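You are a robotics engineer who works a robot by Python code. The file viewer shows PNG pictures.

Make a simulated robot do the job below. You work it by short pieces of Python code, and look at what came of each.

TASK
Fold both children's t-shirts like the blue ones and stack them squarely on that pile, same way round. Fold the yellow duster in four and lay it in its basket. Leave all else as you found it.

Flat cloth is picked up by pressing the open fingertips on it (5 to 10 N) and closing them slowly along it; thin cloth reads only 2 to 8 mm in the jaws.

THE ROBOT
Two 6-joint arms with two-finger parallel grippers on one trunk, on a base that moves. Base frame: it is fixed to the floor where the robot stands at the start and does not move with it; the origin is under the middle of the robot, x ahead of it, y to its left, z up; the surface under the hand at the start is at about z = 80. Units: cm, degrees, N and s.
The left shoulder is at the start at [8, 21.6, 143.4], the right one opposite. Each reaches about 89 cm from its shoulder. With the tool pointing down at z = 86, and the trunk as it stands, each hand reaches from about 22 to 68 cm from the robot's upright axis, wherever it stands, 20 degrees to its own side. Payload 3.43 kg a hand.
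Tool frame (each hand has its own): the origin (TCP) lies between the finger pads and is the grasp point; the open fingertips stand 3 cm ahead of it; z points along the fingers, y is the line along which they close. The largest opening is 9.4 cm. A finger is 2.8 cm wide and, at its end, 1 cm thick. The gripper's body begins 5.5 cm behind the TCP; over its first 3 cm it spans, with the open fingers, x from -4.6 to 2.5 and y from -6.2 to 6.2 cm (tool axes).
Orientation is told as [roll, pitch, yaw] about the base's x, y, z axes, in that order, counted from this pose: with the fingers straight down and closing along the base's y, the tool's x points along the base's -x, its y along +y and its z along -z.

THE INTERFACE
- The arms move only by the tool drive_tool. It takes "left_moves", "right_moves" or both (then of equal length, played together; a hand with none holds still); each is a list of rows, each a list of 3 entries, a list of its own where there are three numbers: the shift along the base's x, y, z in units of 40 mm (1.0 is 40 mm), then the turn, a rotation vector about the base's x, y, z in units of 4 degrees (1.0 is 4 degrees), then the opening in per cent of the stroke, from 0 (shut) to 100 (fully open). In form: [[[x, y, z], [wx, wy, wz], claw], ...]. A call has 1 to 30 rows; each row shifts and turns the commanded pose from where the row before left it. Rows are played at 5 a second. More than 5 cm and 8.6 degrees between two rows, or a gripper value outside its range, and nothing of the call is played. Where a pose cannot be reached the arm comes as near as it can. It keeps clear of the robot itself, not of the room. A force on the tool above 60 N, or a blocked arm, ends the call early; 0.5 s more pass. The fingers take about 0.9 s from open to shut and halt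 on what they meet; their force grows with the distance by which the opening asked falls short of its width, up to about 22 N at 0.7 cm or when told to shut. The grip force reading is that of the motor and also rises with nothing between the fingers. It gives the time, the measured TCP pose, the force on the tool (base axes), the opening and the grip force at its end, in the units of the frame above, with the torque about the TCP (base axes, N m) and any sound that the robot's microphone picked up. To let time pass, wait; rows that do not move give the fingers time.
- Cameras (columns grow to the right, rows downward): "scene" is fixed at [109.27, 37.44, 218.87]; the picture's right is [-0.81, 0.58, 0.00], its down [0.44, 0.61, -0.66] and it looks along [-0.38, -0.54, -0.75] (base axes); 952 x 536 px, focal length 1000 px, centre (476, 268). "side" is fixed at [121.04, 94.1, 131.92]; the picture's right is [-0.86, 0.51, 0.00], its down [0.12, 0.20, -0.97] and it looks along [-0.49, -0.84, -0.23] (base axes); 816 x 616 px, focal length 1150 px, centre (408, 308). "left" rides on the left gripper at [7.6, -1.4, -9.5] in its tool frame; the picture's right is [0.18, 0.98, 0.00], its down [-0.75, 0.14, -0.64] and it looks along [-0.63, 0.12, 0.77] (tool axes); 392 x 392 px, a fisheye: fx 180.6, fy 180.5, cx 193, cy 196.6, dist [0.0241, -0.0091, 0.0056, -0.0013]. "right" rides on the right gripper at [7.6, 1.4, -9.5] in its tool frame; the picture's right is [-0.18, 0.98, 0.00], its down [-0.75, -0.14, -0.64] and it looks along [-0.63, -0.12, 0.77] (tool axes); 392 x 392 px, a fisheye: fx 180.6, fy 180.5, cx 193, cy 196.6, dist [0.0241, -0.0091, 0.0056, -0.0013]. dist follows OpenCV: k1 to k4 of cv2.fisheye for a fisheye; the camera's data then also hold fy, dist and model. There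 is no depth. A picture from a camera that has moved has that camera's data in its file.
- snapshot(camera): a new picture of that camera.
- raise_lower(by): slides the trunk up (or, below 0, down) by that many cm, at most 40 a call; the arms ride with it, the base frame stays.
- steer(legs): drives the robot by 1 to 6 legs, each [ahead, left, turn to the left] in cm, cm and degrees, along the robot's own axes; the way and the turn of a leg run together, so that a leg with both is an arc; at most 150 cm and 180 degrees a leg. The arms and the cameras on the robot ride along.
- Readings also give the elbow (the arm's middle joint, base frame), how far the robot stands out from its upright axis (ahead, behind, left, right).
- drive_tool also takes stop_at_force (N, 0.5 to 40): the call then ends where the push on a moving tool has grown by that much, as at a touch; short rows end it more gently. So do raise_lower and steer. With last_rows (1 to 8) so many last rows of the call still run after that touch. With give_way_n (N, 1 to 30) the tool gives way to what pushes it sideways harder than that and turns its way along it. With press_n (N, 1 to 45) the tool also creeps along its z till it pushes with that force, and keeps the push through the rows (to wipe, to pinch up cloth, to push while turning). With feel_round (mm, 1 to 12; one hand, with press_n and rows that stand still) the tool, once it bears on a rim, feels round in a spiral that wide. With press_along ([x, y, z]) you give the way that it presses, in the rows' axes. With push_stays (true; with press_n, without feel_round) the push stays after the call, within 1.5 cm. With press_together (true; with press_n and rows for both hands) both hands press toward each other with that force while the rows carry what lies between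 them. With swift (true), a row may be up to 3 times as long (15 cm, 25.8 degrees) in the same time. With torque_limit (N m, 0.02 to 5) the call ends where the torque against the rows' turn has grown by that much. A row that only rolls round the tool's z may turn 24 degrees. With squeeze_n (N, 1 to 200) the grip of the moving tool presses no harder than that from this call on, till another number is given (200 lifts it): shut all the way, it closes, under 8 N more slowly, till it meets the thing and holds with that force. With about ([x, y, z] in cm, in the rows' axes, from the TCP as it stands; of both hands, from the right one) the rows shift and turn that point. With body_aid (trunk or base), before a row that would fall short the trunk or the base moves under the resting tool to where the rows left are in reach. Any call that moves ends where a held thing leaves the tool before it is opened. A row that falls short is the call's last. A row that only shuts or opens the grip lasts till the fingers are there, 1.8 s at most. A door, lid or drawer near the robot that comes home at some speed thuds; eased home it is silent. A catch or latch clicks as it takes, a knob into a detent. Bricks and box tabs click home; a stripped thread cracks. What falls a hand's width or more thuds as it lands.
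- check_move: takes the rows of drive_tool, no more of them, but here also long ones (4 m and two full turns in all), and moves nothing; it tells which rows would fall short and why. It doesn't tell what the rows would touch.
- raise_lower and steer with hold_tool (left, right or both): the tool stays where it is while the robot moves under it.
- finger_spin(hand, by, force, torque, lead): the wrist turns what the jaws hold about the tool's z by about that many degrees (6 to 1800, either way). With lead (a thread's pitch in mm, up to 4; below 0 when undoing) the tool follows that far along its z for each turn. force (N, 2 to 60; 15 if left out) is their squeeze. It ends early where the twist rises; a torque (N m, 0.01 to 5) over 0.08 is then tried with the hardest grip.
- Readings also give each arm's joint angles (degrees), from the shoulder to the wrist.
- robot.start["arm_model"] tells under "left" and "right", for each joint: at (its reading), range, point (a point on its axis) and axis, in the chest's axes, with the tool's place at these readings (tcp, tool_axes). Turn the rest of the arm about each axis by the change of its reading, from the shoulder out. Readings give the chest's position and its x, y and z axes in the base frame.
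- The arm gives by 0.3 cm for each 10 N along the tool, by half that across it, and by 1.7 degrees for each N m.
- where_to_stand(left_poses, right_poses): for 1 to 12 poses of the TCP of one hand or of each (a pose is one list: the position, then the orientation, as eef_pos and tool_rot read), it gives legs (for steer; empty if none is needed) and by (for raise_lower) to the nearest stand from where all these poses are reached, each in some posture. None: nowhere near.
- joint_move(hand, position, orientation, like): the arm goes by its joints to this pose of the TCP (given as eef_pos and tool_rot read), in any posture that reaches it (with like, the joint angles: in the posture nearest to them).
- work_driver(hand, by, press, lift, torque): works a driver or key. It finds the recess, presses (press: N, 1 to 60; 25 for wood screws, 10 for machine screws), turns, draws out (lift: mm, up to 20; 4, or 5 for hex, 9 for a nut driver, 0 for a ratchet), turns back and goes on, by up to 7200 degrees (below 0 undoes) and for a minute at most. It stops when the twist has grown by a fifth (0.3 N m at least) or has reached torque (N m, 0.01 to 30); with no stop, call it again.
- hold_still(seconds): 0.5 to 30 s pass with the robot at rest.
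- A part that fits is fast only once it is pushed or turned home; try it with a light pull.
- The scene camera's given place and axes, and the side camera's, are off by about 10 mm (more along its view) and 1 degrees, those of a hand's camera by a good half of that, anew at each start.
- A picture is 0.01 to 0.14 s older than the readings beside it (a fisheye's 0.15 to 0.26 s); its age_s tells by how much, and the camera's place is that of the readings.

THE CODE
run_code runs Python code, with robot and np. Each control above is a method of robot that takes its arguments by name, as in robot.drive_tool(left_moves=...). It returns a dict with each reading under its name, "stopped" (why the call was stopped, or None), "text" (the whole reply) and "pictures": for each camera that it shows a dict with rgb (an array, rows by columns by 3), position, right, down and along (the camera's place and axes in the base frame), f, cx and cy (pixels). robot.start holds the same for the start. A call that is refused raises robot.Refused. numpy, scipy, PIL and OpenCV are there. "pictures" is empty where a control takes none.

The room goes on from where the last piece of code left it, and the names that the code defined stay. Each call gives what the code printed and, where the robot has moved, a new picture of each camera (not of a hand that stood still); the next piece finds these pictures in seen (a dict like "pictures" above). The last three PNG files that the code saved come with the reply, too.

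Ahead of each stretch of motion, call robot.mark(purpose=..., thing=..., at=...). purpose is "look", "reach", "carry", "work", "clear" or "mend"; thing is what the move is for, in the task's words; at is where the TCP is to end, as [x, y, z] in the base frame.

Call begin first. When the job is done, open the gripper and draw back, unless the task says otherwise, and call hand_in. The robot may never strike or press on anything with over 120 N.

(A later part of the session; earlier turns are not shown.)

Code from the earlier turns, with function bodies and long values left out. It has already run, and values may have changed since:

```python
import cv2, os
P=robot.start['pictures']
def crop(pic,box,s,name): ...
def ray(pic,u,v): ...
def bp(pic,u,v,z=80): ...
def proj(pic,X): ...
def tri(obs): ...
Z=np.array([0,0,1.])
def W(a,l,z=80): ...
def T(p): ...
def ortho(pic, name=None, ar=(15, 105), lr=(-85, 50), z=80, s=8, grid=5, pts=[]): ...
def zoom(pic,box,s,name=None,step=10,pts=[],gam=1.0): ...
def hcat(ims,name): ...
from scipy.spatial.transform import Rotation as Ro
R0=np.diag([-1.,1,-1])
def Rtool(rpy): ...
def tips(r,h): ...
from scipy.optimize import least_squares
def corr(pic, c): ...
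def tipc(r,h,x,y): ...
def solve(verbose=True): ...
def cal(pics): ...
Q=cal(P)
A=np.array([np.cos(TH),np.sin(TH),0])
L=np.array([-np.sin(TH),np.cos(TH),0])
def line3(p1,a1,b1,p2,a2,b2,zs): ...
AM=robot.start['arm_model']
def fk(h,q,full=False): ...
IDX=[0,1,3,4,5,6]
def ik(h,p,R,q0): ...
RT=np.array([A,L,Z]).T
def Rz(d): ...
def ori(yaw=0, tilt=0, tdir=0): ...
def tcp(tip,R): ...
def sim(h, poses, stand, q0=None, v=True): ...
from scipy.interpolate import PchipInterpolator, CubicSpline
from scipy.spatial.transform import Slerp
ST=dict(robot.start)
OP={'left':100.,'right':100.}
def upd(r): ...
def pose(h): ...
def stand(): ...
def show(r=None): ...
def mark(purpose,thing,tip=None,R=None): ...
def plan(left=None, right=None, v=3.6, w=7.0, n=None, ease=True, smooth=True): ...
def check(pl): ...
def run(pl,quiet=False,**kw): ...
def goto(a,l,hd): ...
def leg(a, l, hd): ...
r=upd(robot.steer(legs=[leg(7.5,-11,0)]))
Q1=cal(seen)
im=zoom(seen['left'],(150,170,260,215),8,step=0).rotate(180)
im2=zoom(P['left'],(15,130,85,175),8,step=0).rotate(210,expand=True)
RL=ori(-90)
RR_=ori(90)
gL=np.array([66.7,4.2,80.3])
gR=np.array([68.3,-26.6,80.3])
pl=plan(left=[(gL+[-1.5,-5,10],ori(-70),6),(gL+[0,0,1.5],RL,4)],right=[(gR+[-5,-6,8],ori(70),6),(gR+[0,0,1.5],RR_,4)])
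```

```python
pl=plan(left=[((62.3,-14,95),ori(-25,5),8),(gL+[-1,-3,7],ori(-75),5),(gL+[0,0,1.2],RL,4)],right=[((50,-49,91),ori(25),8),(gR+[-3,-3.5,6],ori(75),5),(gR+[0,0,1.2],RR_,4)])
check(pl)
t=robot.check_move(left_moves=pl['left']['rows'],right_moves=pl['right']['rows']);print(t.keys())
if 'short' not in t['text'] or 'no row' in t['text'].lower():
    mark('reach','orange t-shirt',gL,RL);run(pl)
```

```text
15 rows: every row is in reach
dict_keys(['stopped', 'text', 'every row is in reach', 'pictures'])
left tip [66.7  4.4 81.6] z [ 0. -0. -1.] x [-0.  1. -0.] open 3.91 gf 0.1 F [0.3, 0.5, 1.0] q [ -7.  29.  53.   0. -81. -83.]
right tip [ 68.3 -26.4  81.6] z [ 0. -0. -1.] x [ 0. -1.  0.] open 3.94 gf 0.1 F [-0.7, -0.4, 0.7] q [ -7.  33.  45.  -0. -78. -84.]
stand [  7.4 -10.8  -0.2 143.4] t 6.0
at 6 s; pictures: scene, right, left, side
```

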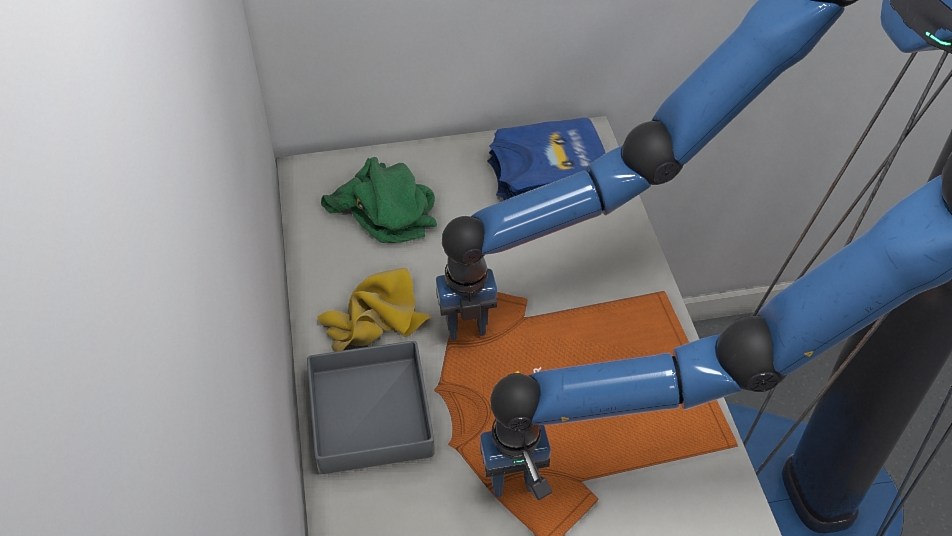

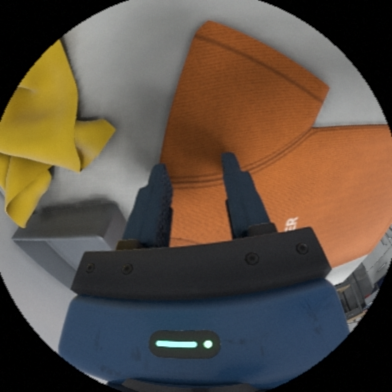

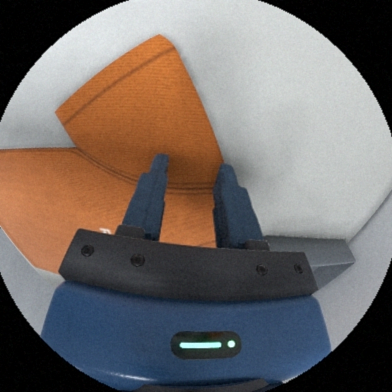

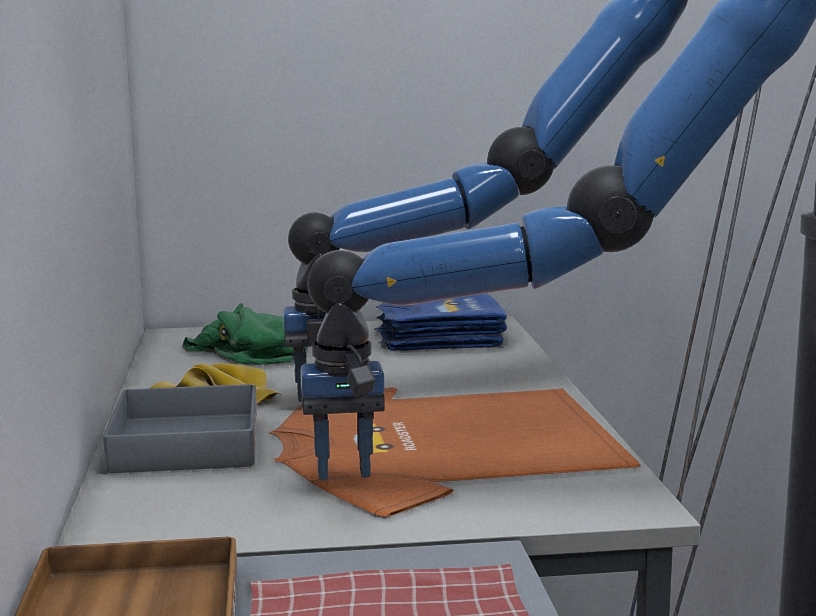

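```python
def pinch(hands,down=.8,f=7,wait=4,nclose=8,**kw):
    mv={}
    for h in hands:
        o=OP[h];z=RT@pose(h)[1][:,2]
        rows=[[list(map(float,z*down/2/4)),[0,0,0],o]]*2+[[[0,0,0],[0,0,0],o]]*wait+[[[0,0,0],[0,0,0],float(o*(1-(i+1)/nclose))] for i in range(nclose)]+[[[0,0,0],[0,0,0],0.]]*2
        mv[h+'_moves']=rows;OP[h]=0.
    r=upd(robot.drive_tool(**mv,press_n=f,**kw));show(r);return r
mark('reach','orange t-shirt',gL,RL)
r=pinch(['left','right']);print(r['text'])
```

```text
left tip [66.7  4.4 80.2] z [ 0.   -0.01 -1.  ] x [-0.    1.   -0.01] open 0.37 gf 22.5 F [-1.3, 0.2, 7.0] q [ -7.  30.  48.   0. -78. -83.]
right tip [ 68.3 -26.4  80.3] z [ 0. -0. -1.] x [ 0. -1.  0.] open 0.5 gf 5.5 F [-1.2, 1.8, 6.1] q [ -7.  35.  39.  -0. -74. -84.]
stand [  7.2 -10.8  -0.2 143.4] t 15.8
time_s: 15.8
left_eef_pos: [62.94, -22.4, 83.22]
left_tool_rot: [0.1, -0.3, -113.3]
left_force: [-1.3, 0.2, 7.0]
left_mean force: [-0.72, -0.16, 6.72]
left_ft_torque: [0.1, -0.14, 0.01]
left_opening: 0.37
left_grasp_force: 22.5
left_joint angles: [-6.8, 30.1, 0.0, 47.7, 0.3, -77.8, -83.1]
left_elbow: [36.9, -7.1, 113.9]
right_eef_pos: [52.24, -51.31, 83.25]
right_tool_rot: [-0.2, 0.1, 66.8]
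right_force: [-1.2, 1.8, 6.1]
right_mean force: [-1.16, 1.81, 6.84]
right_ft_torque: [-0.17, -0.09, -0.08]
right_opening: 0.5
right_grasp_force: 5.5
right_joint angles: [-6.6, 35.0, 0.0, 39.2, -0.1, -74.2, -83.6]
right_elbow: [24.0, -42.7, 115.9]
left joints allow a turn about the tool's z of: [90.0, -250.0]
right joints allow a turn about the tool's z of: [250.0, -80.0]
trunk travel left (down, up): [-76.6, 7.4]
robot x, y, heading: [2.11, -12.77, -23.4]
stands out: [66.0, 40.0, 36.0, 31.0]
chest position: [2.33, -12.77, 143.41]
chest axes: [[0.9169, -0.399, 0.0014], [0.399, 0.9169, 0.0], [-0.0013, 0.0006, 1.0]]
at 16 s; pictures: scene, right, left, side
```

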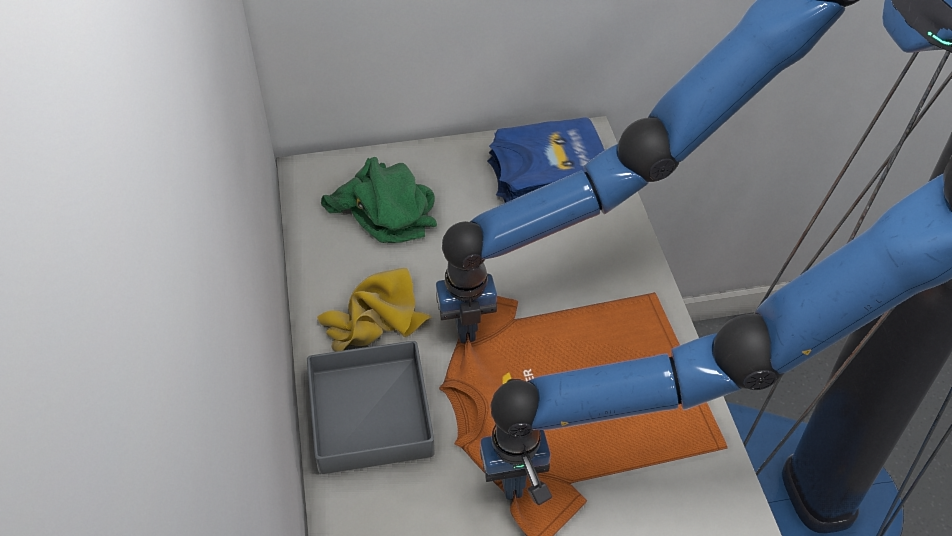

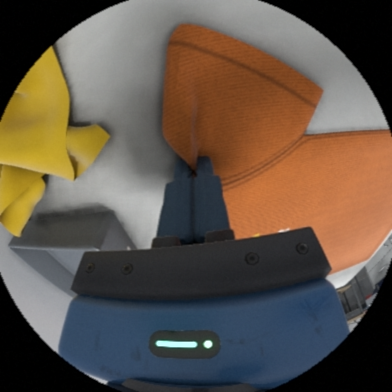

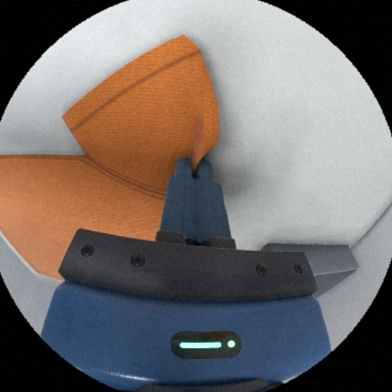

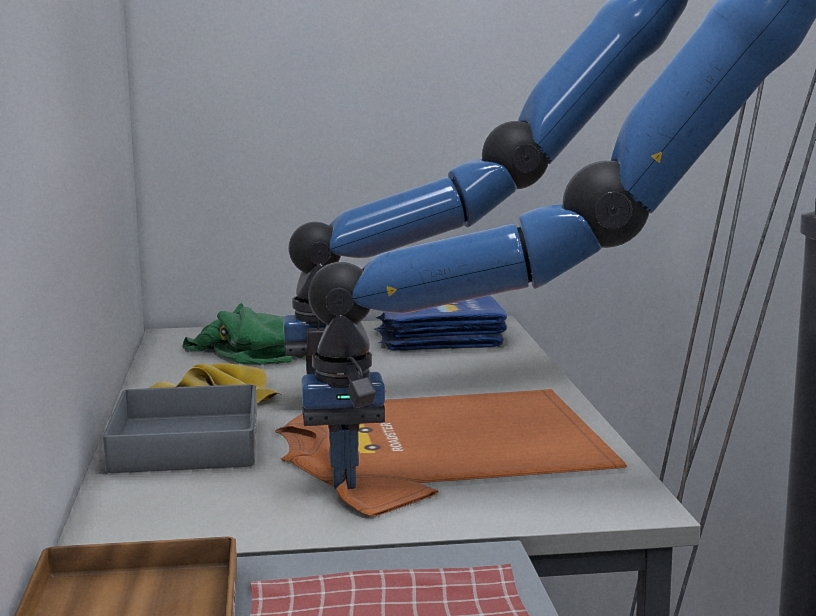

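```python
def both(wps,c=-11,half=15.4,yl=-90,yr=90):
    # wps: (a,z,tilt[,open]) for a symmetric pair of hands
    return dict(left=[((w[0],c+half,w[1]),ori(yl,w[2]),w[3] if len(w)>3 else None) for w in wps],right=[((w[0],c-half,w[1]),ori(yr,w[2]),w[3] if len(w)>3 else None) for w in wps])
def go(pl,purpose,thing,**kw):
    N=len(next(iter(pl.values()))['rows'])
    if N<=30:
        t=robot.check_move(**{h+'_moves':x['rows'] for h,x in pl.items()})
        if not t.get('every row is in reach'): print('NOT RUN',t['text']);return None
    h=next(iter(pl));mark(purpose,thing,pl[h]['tips'][-1],pl[h]['R'][-1]);return run(pl,**kw)
pl=plan(**both([(67.5,86,0),(69,98,12),(72,110,28),(74,118,38)]),v=2.6)
check(pl);go(pl,'work','orange t-shirt');
```

```text
17 rows: every row is in reach
NOT RUN every row is in reach
at 16 s; pictures: scene, side
```

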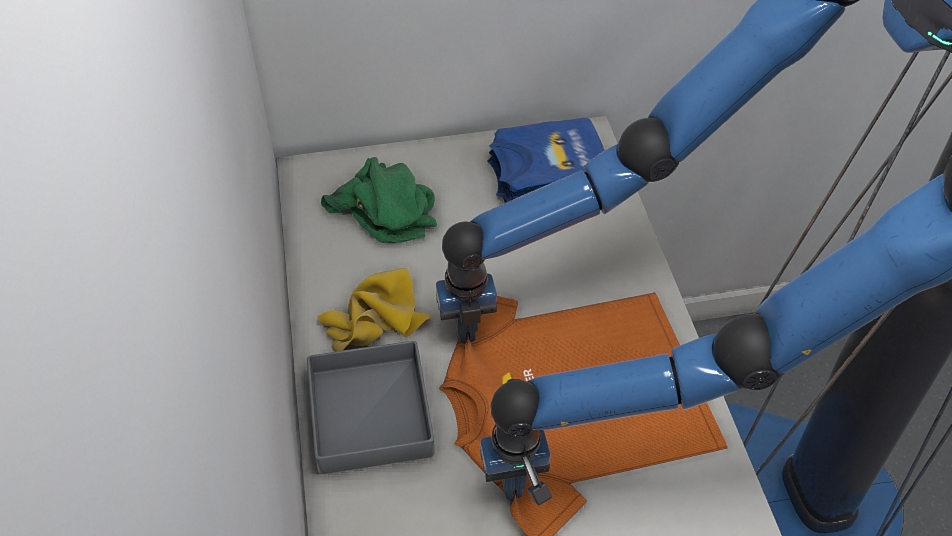

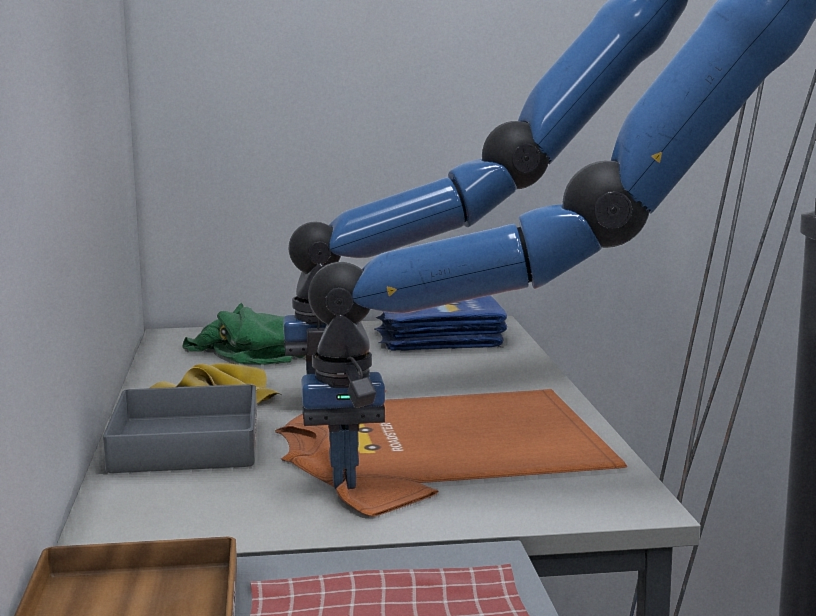

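```python
def go(pl,purpose,thing,**kw):
    N=len(next(iter(pl.values()))['rows'])
    if N<=30:
        t=robot.check_move(**{h+'_moves':x['rows'] for h,x in pl.items()})
        if not t['text'].startswith('every row is in reach'): print('NOT RUN',t['text']);raise SystemError('unreachable')
    h=next(iter(pl));mark(purpose,thing,pl[h]['tips'][-1],pl[h]['R'][-1]);return run(pl,**kw)
go(pl,'work','orange t-shirt');
```

```text
left tip [ 74.    4.4 117.6] z [ 0.62  0.01 -0.79] x [-0.    1.    0.01] open 0.34 gf 22.1 F [-0.4, -0.4, -0.2] q [  -8.   30.  110.   -6. -103.  -85.]
right tip [ 74.  -26.4 117.7] z [ 0.62  0.   -0.79] x [ 0. -1. -0.] open 0.47 gf 4.5 F [-0.2, -0.1, 1.5] q [  -8.   30.  110.   -5. -103.  -85.]
stand [  7.4 -10.8  -0.2 143.4] t 19.6
at 20 s; pictures: scene, right, left, side
```

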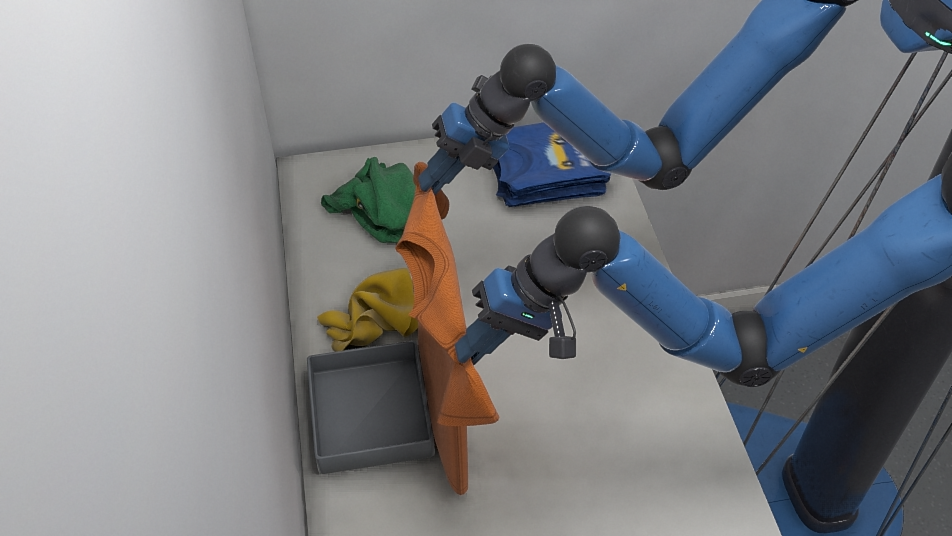

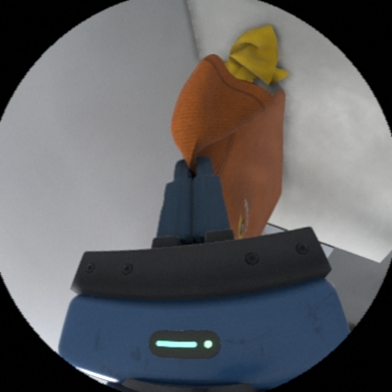

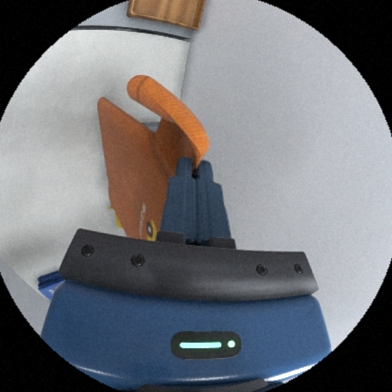

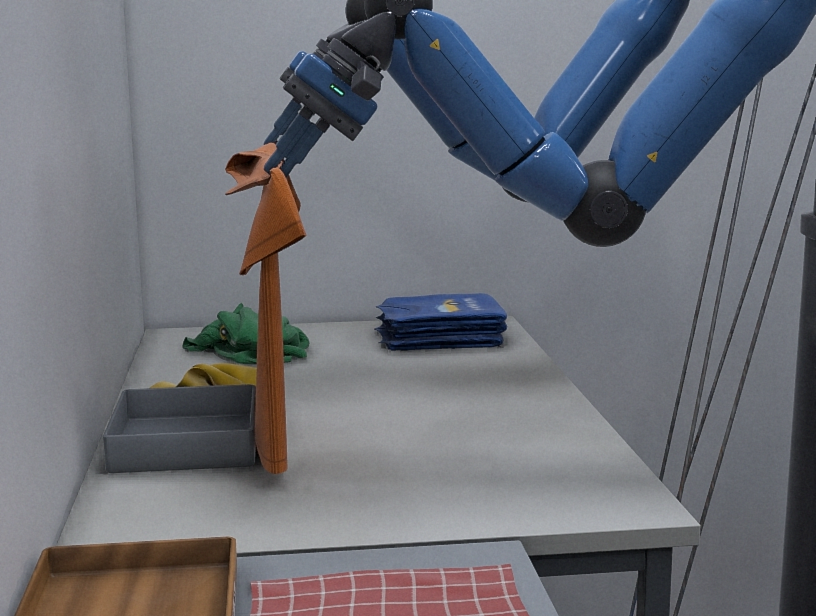

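```python
wp=[(70,115.6,40),(62,109,42),(52,98.5,44),(44,89.5,44),(39.5,84,44),(38,82.2,44)]
b=both(wp)
sim('left',[(w[0],w[1]) for w in b['left']],stand(),ST['left_joint angles'])
pl=plan(**b,v=2.4);check(pl)
```

```text
left [ 70.   4. 116.] q [  -9.   22.  119.   -6. -101.  -84.] err 0.0 elb [ 32.   8. 111.] wr [ 55.   4. 134.]
left [ 62.   4. 109.] q [-12.   3. 130.  -8. -92. -82.] err 0.0 elb [ 21.  10. 107.] wr [ 46.   4. 126.]
left [52.  4. 98.] q [-17. -22. 131. -13. -67. -72.] err 0.0 elb [  6.  14. 108.] wr [ 36.   4. 115.]
left [44.  4. 90.] q [-27. -35. 122. -25. -49. -53.] err 0.0 elb [ -0.  19. 112.] wr [ 28.   4. 106.]
left [40.  4. 84.] q [-39. -39. 113. -39. -45. -30.] err 0.0 elb [  0.  23. 113.] wr [ 23.   4. 101.]
left [38.  4. 82.] q [-46. -39. 110. -44. -46. -20.] err 0.0 elb [  2.  25. 113.] wr [22.  4. 99.]
23 rows: every row is in reach
at 23 s; pictures: scene, side
```

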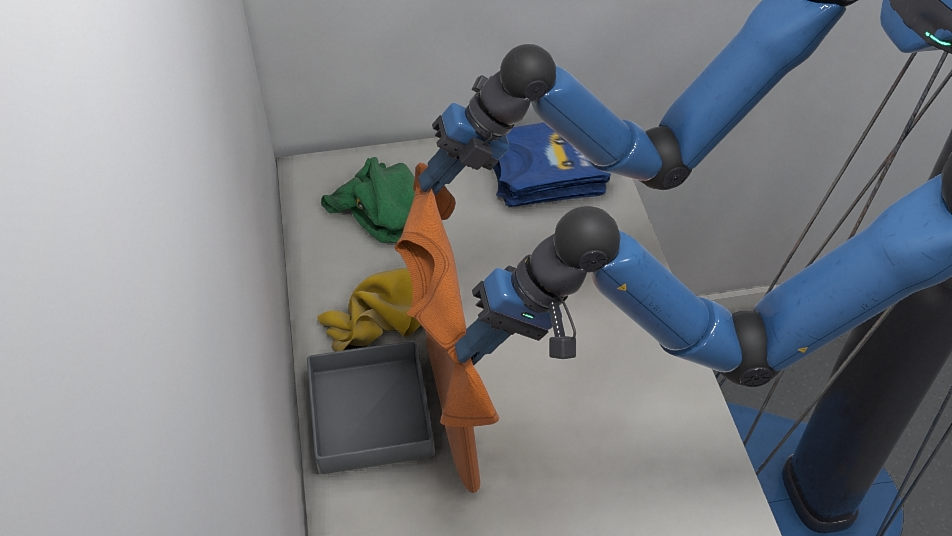

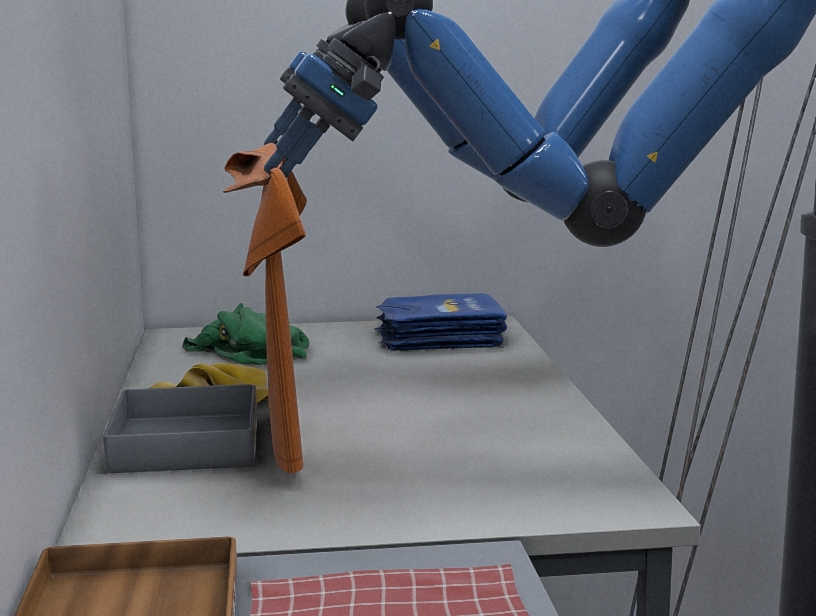

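```python
wp=[(70,115.6,40),(62,109,42),(52.5,98.5,44),(45,89.5,44),(40.5,84.3,44),(39,82.4,44)]
go(plan(**both(wp),v=2.4),'work','orange t-shirt');
def snap(*c):
    c=c or('scene','side')
    o={}
    for k in c:o.update(robot.snapshot(camera=k)['pictures'])
    return cal(o)
Q=snap();ortho(Q['scene'],'a.png',z=80.3,ar=(22,85),lr=(-45,22),s=13);
```

```text
left tip [38.9  4.4 82.4] z [ 0.69 -0.01 -0.72] x [ 0.    1.   -0.01] open 0.34 gf 22.0 F [1.5, 0.6, 0.5] q [-41. -38. 110. -40. -44. -26.]
right tip [ 39.  -26.5  82.4] z [ 0.69  0.   -0.72] x [-0. -1. -0.] open 0.47 gf 4.1 F [-0.2, 0.5, 4.7] q [-39. -38. 110. -40. -42. -28.]
stand [  7.4 -10.8  -0.2 143.4] t 29.5
at 30 s; pictures: scene, right, left, side, a.png
```

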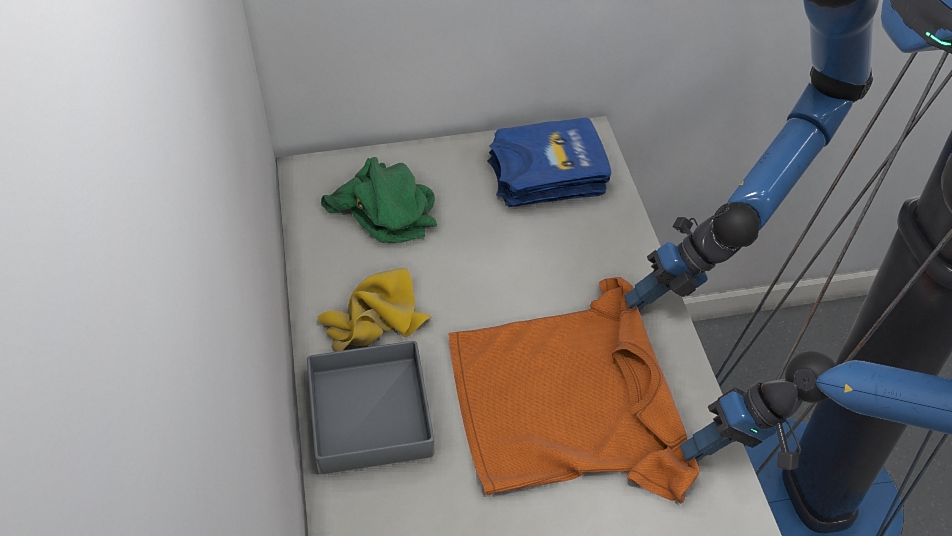

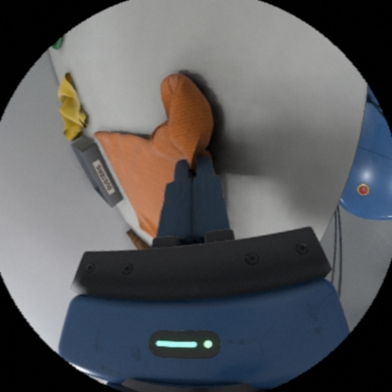

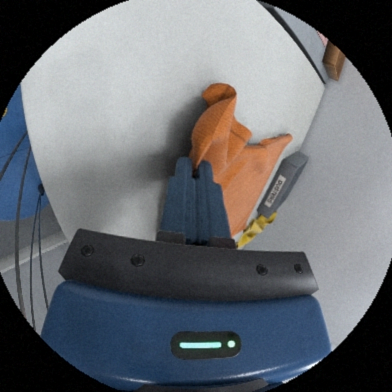

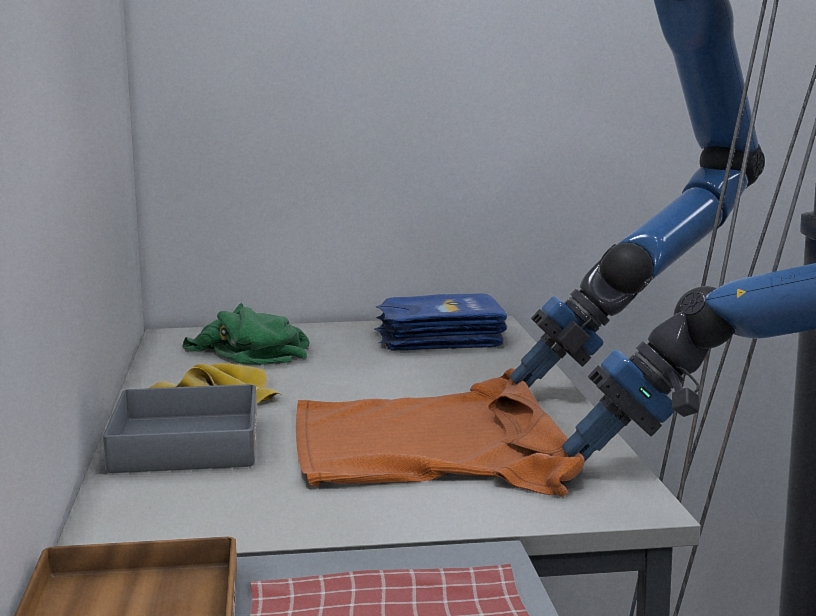

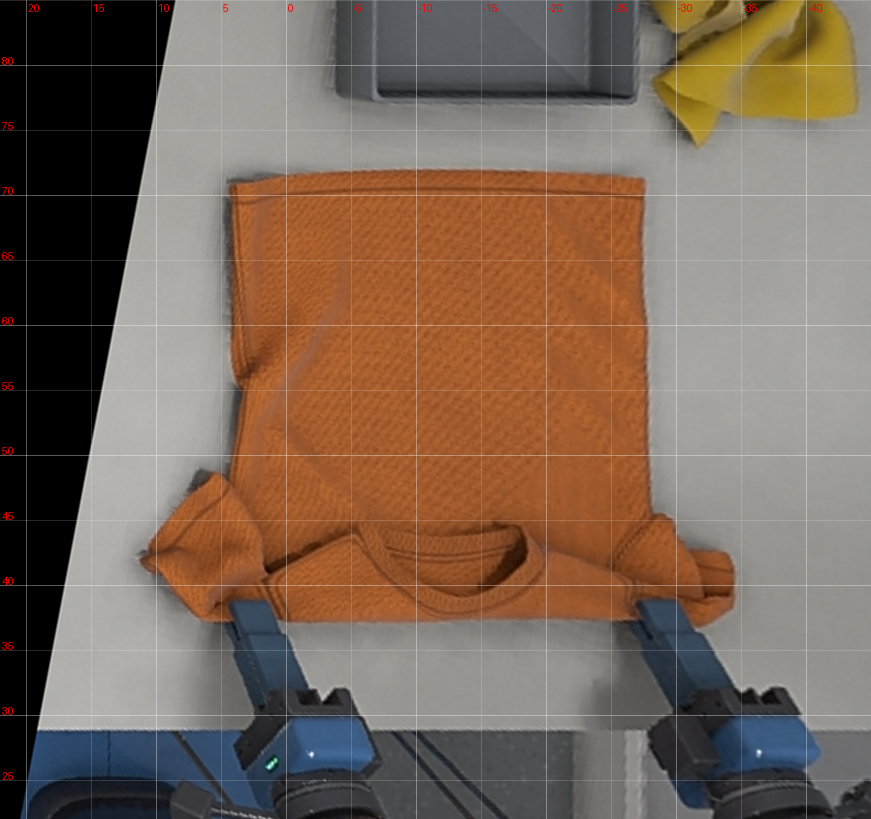

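```python
def opn(hands,cm,n=3):
    mv={}
    for h in hands:
        o0=OP[h];o=cm/9.4*100;mv[h+'_moves']=[[[0,0,0],[0,0,0],float(o0+(o-o0)*min(1,(i+1)/max(1,n-1)))] for i in range(n)];OP[h]=o
    return upd(robot.drive_tool(**mv))
mark('clear','orange t-shirt',(35,4.4,90))
opn(['left','right'],3.0,2)
go(plan(**both([(37,84,40,3.5),(35.5,90,25,4)]),v=2.4),'clear','orange t-shirt');
Q=snap();ortho(Q['scene'],'a.png',z=80.3,ar=(22,85),lr=(-45,22),s=13);
```

```text
left tip [35.5  4.4 90.1] z [ 0.43  0.   -0.9 ] x [0. 1. 0.] open 3.94 gf 0.1 F [0.0, 0.7, -0.4] q [-32. -39. 133. -14. -73. -56.]
right tip [ 35.5 -26.4  89.9] z [ 0.42 -0.   -0.91] x [-0. -1.  0.] open 3.97 gf 0.2 F [0.1, 0.0, 0.5] q [-31. -39. 133. -13. -72. -58.]
stand [  7.4 -10.8  -0.2 143.4] t 32.4
at 32 s; pictures: scene, right, left, side, a.png
```

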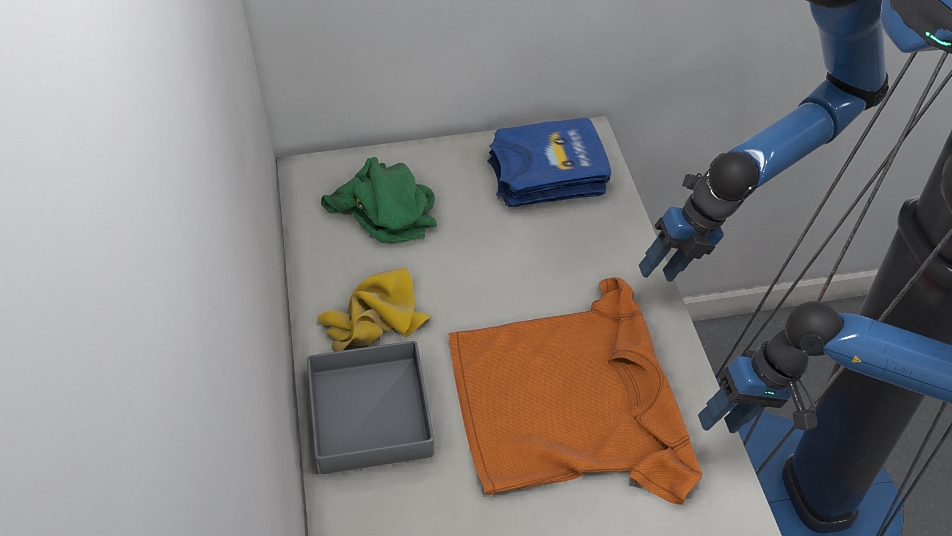

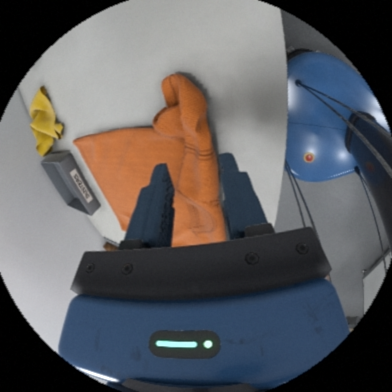

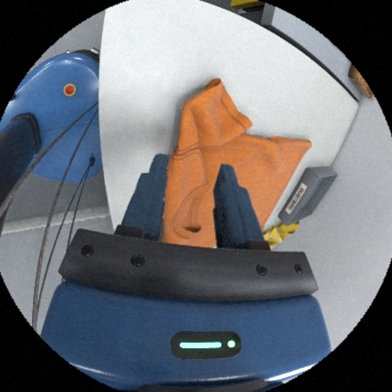

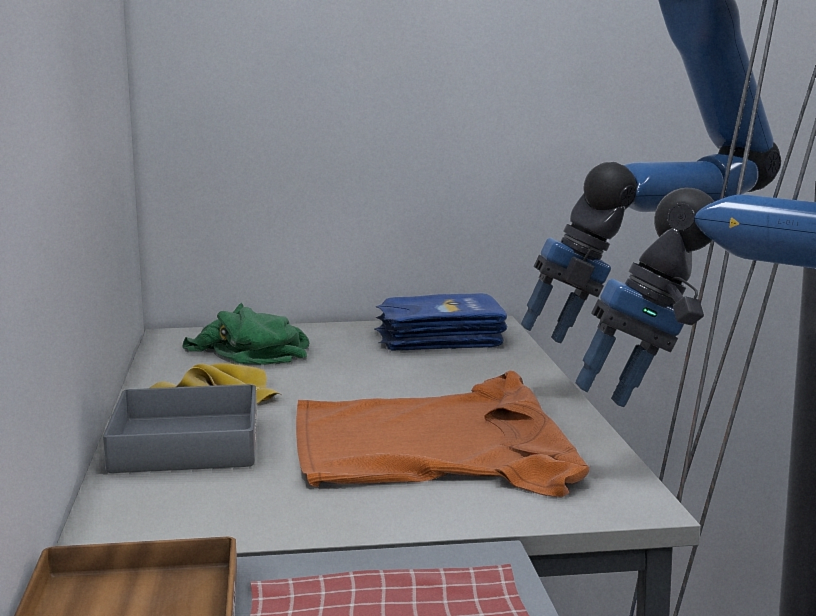

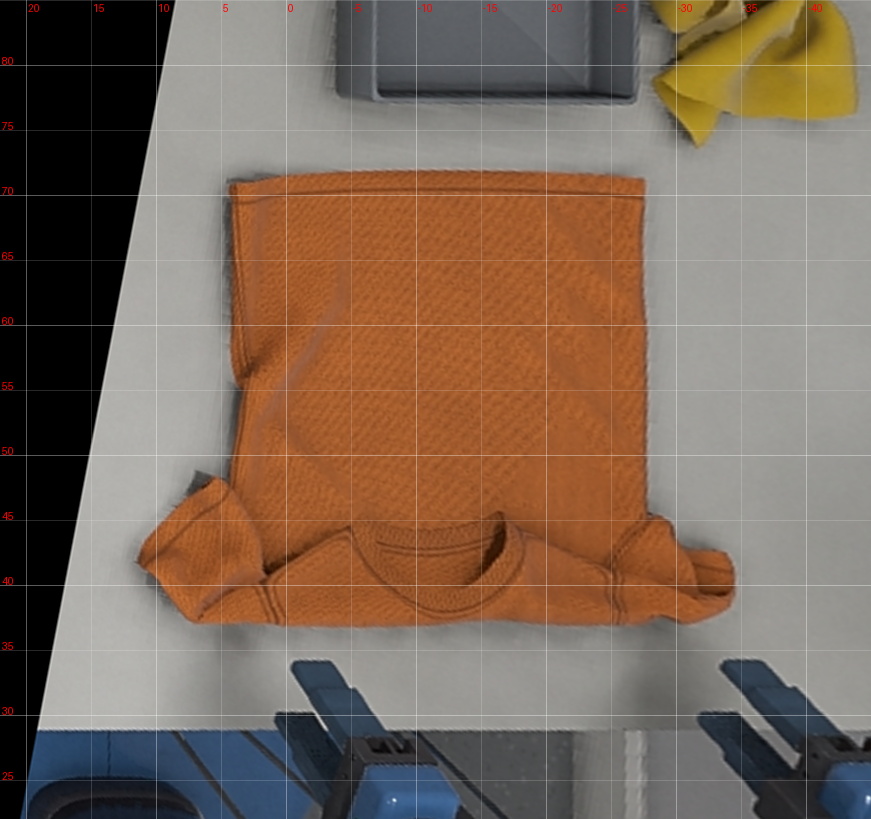

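```python
zoom(Q['side'],(460,360,610,510),7,'a.png',step=20,gam=.8)
zoom(Q['scene'],(570,265,720,515),5,'b.png',step=20,gam=.8)
hcat([zoom(seen['left'],(150,65,290,255),5,step=20),zoom(seen['right'],(120,60,240,255),5,step=20)],'c.png')
```

```text
at 32 s; pictures: a.png, b.png, c.png
```

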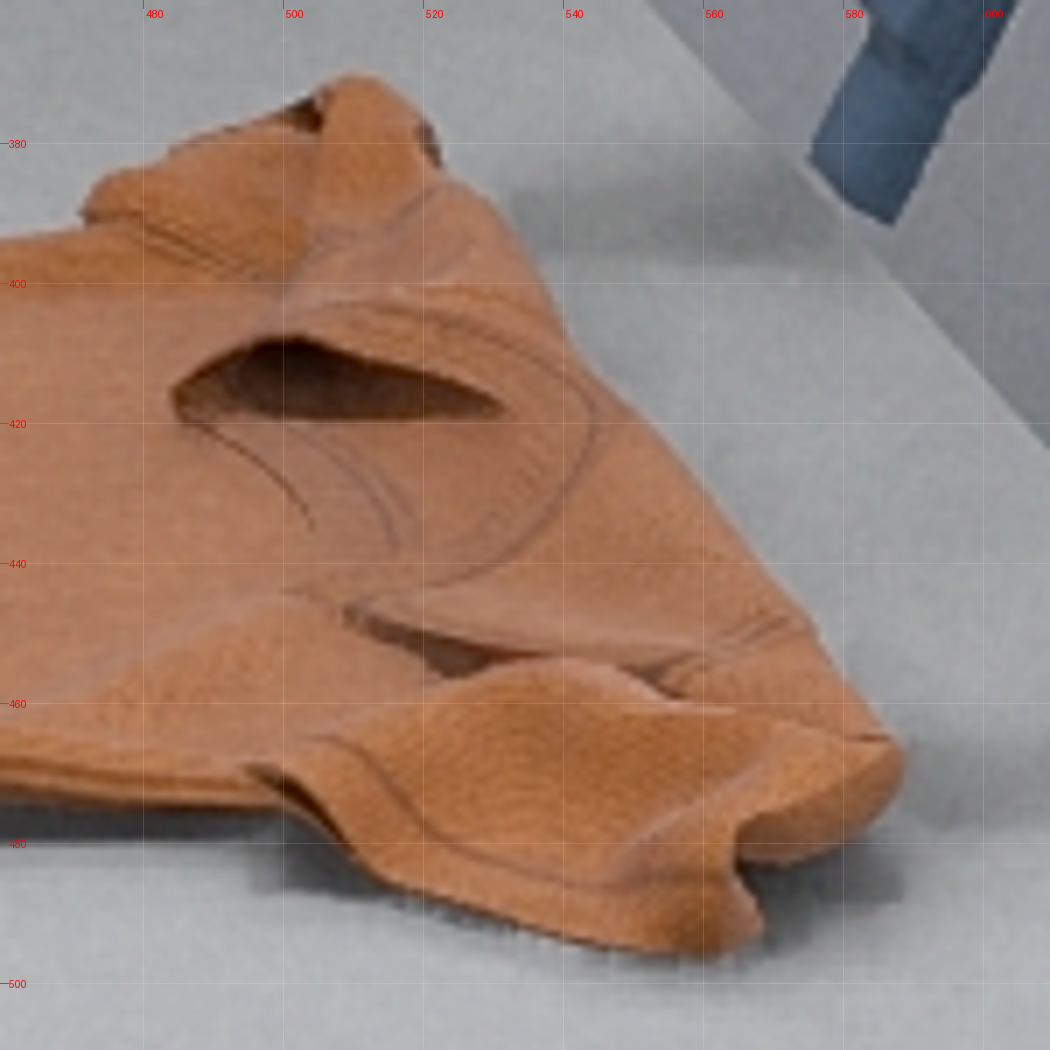

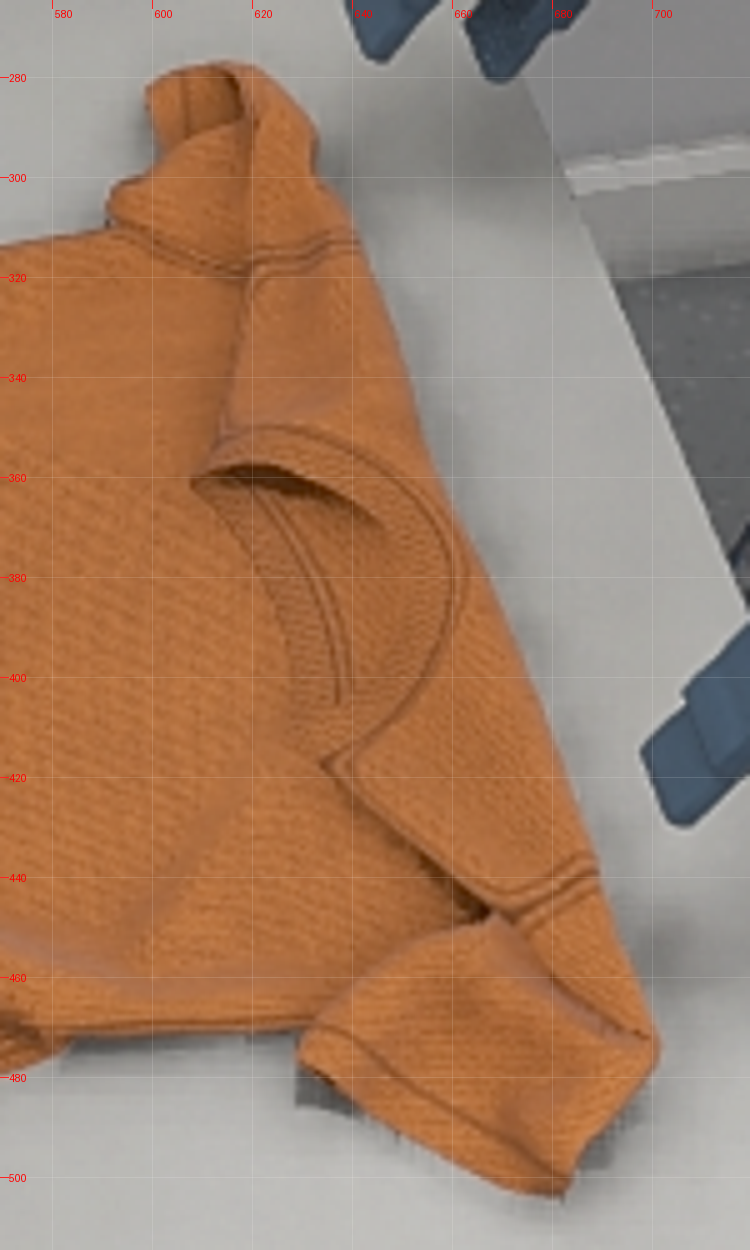

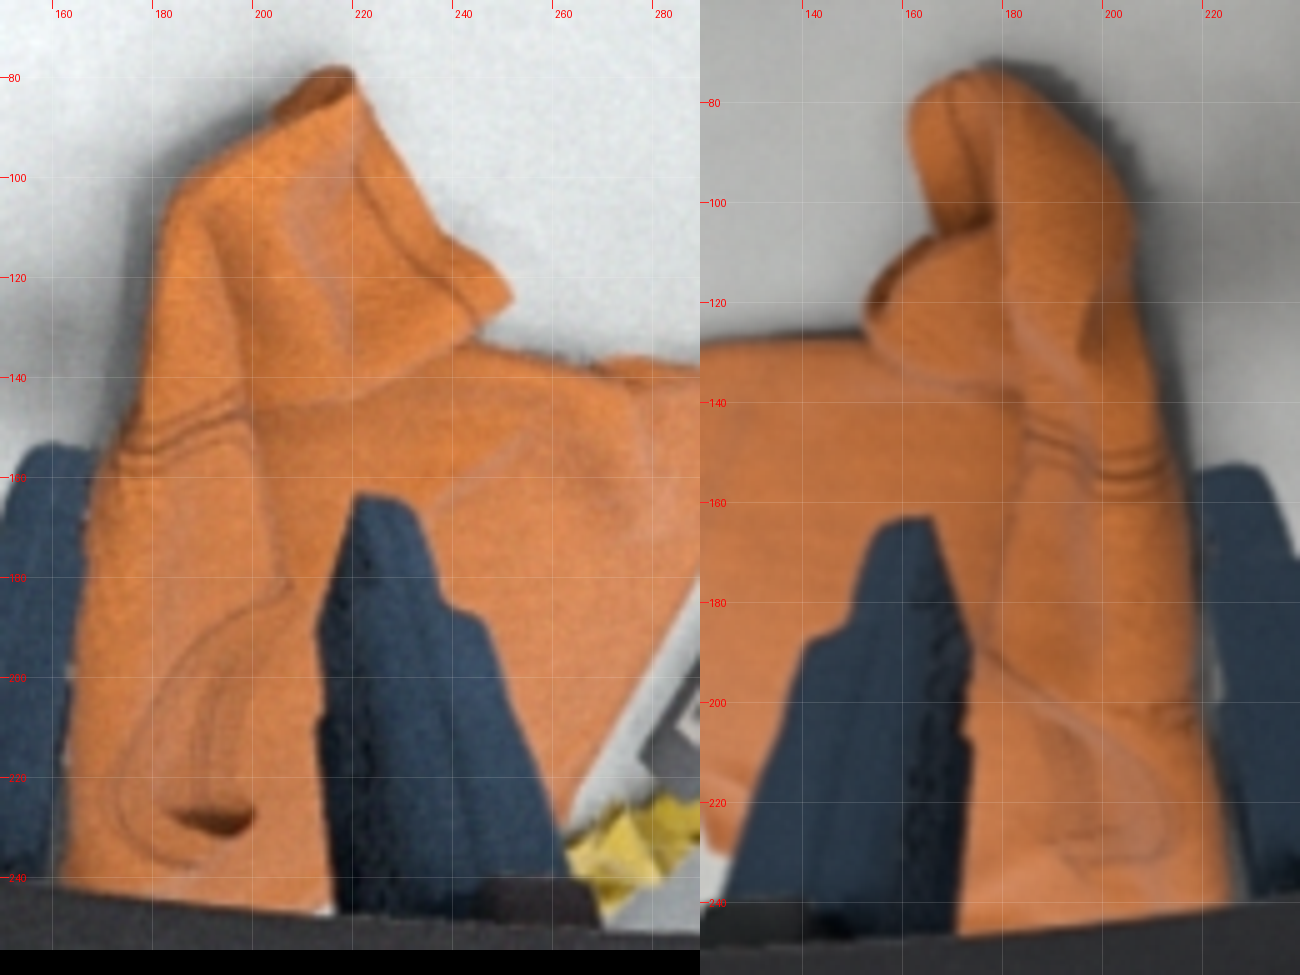

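```python
H=cal(seen);qs,qd=Q['scene'],Q['side']
for n,ob in dict(colR=[(qs,607.7,361.3),(qd,484.3,417)],neckL=[(qs,634,417.5),(qd,509,446.5),(H['left'],207.5,181.5)],shL=[(qs,672,447.5),(qd,556,457),(H['left'],199,147)],shR=[(qs,620,318),(qd,502,398),(H['right'],184,145)],
 cuffLlow=[(qs,629,474),(qd,495,469),(H['left'],252,124)],cuffLtop=[(qs,682.5,502),(qd,565,486),(H['left'],221,83)],foldL=[(qs,701,474),(qd,588,467),(H['left'],184,103)],
 cuffRtop=[(qs,614,277),(qd,510,370.5),(H['right'],178,74)],pitR=[(qs,591,307),(qd,471.5,389),(H['right'],152.5,123)],hemL=[(qs,485,494),(qd,308,486)],hemR=[(qs,449.5,333),(qd,298,400.5)]).items():
    X,e=tri(ob);print(n,T(X).round(1),e)
```

```text
colR [ 45.8 -16.   80.9] [array([ 0.1, -0. ]), array([0., 0.])]
neckL [44.6 -4.6 80.6] [array([-0.2,  0.2]), array([1. , 0.9]), array([0.6, 0.8])]
shL [40.5  2.6 81.8] [array([0.8, 0.2]), array([-1.5, -0.5]), array([-0.7, -0.2])]
shR [ 41.4 -24.4  81. ] [array([-0.9,  0.9]), array([ 1.3, -1.1]), array([-0.1, -0.6])]
cuffLlow [48.6  6.1 81.9] [array([0.5, 1.7]), array([0.4, 0.2]), array([0.4, 2. ])]
cuffLtop [41.7 11.4 81.4] [array([ 0.5, -2. ]), array([-2.1,  0.5]), array([-0.7, -2.5])]
foldL [37.7  8.1 82.1] [array([1., 0.]), array([1.2, 1.6]), array([2.4, 1.7])]
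cuffRtop [ 39.3 -33.4  82.1] [array([ 3.3, -2.1]), array([-4.8,  1.5]), array([1.7, 1.5])]
pitR [ 45.5 -27.9  81.2] [array([ 0.4, -0.5]), array([-0. ,  0.8]), array([-0.5,  0.3])]
hemL [70.9  4.2 80.3] [array([-0.1,  0. ]), array([ 0.3, -0. ])]
hemR [ 71.2 -26.8  81.1] [array([-0.3,  0. ]), array([ 0.4, -0. ])]
at 32 s; pictures: none, as the robot has not moved
```

```python
kw=dict(c=-10.8,half=8.3)
pl=plan(left=[((43,-.5,87),ori(-90,8),0),((47.5,-2.5,83),ori(-90,0),0),((47.3,-2.5,80.6),None,0)],right=[((43,-21,87),ori(90,8),0),((47.8,-19.1,83),ori(90,0),0),((47.6,-19.1,80.6),None,0)],v=2.4)
go(pl,'mend','orange t-shirt')
pl=plan(**both([(44,80.55,0),(29.5,80.55,0)],**kw),v=1.3)
go(pl,'mend','orange t-shirt')
Q=snap();ortho(Q['scene'],'a.png',z=80.3,ar=(22,85),lr=(-45,22),s=13);
```

```text
left tip [47.3 -2.4 80.6] z [ 0.  0. -1.] x [-0.  1.  0.] open 0.0 gf 15.5 F [0.9, -0.6, -0.3] q [-22.  -2.  93.  -0. -91. -67.]
right tip [ 47.6 -19.1  80.6] z [ 0.  0. -1.] x [ 0. -1.  0.] open 0.0 gf 16.9 F [-1.3, 0.8, 1.2] q [-22.  -1.  92.   0. -91. -68.]
stand [  7.4 -10.8  -0.2 143.4] t 34.8
left tip [29.5 -2.6 80.6] z [-0.01 -0.   -1.  ] x [ 0.  1. -0.] open 0.0 gf 14.8 F [-0.2, -1.2, 0.2] q [-43. -25. 113.   0. -88. -47.]
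right tip [ 29.5 -19.1  80.5] z [ 0.  0. -1.] x [ 0. -1.  0.] open 0.0 gf 17.9 F [0.0, -0.3, 0.6] q [-43. -25. 113.   0. -88. -47.]
stand [  7.4 -10.8  -0.2 143.4] t 38.5
at 38 s; pictures: scene, right, left, side, a.png
```

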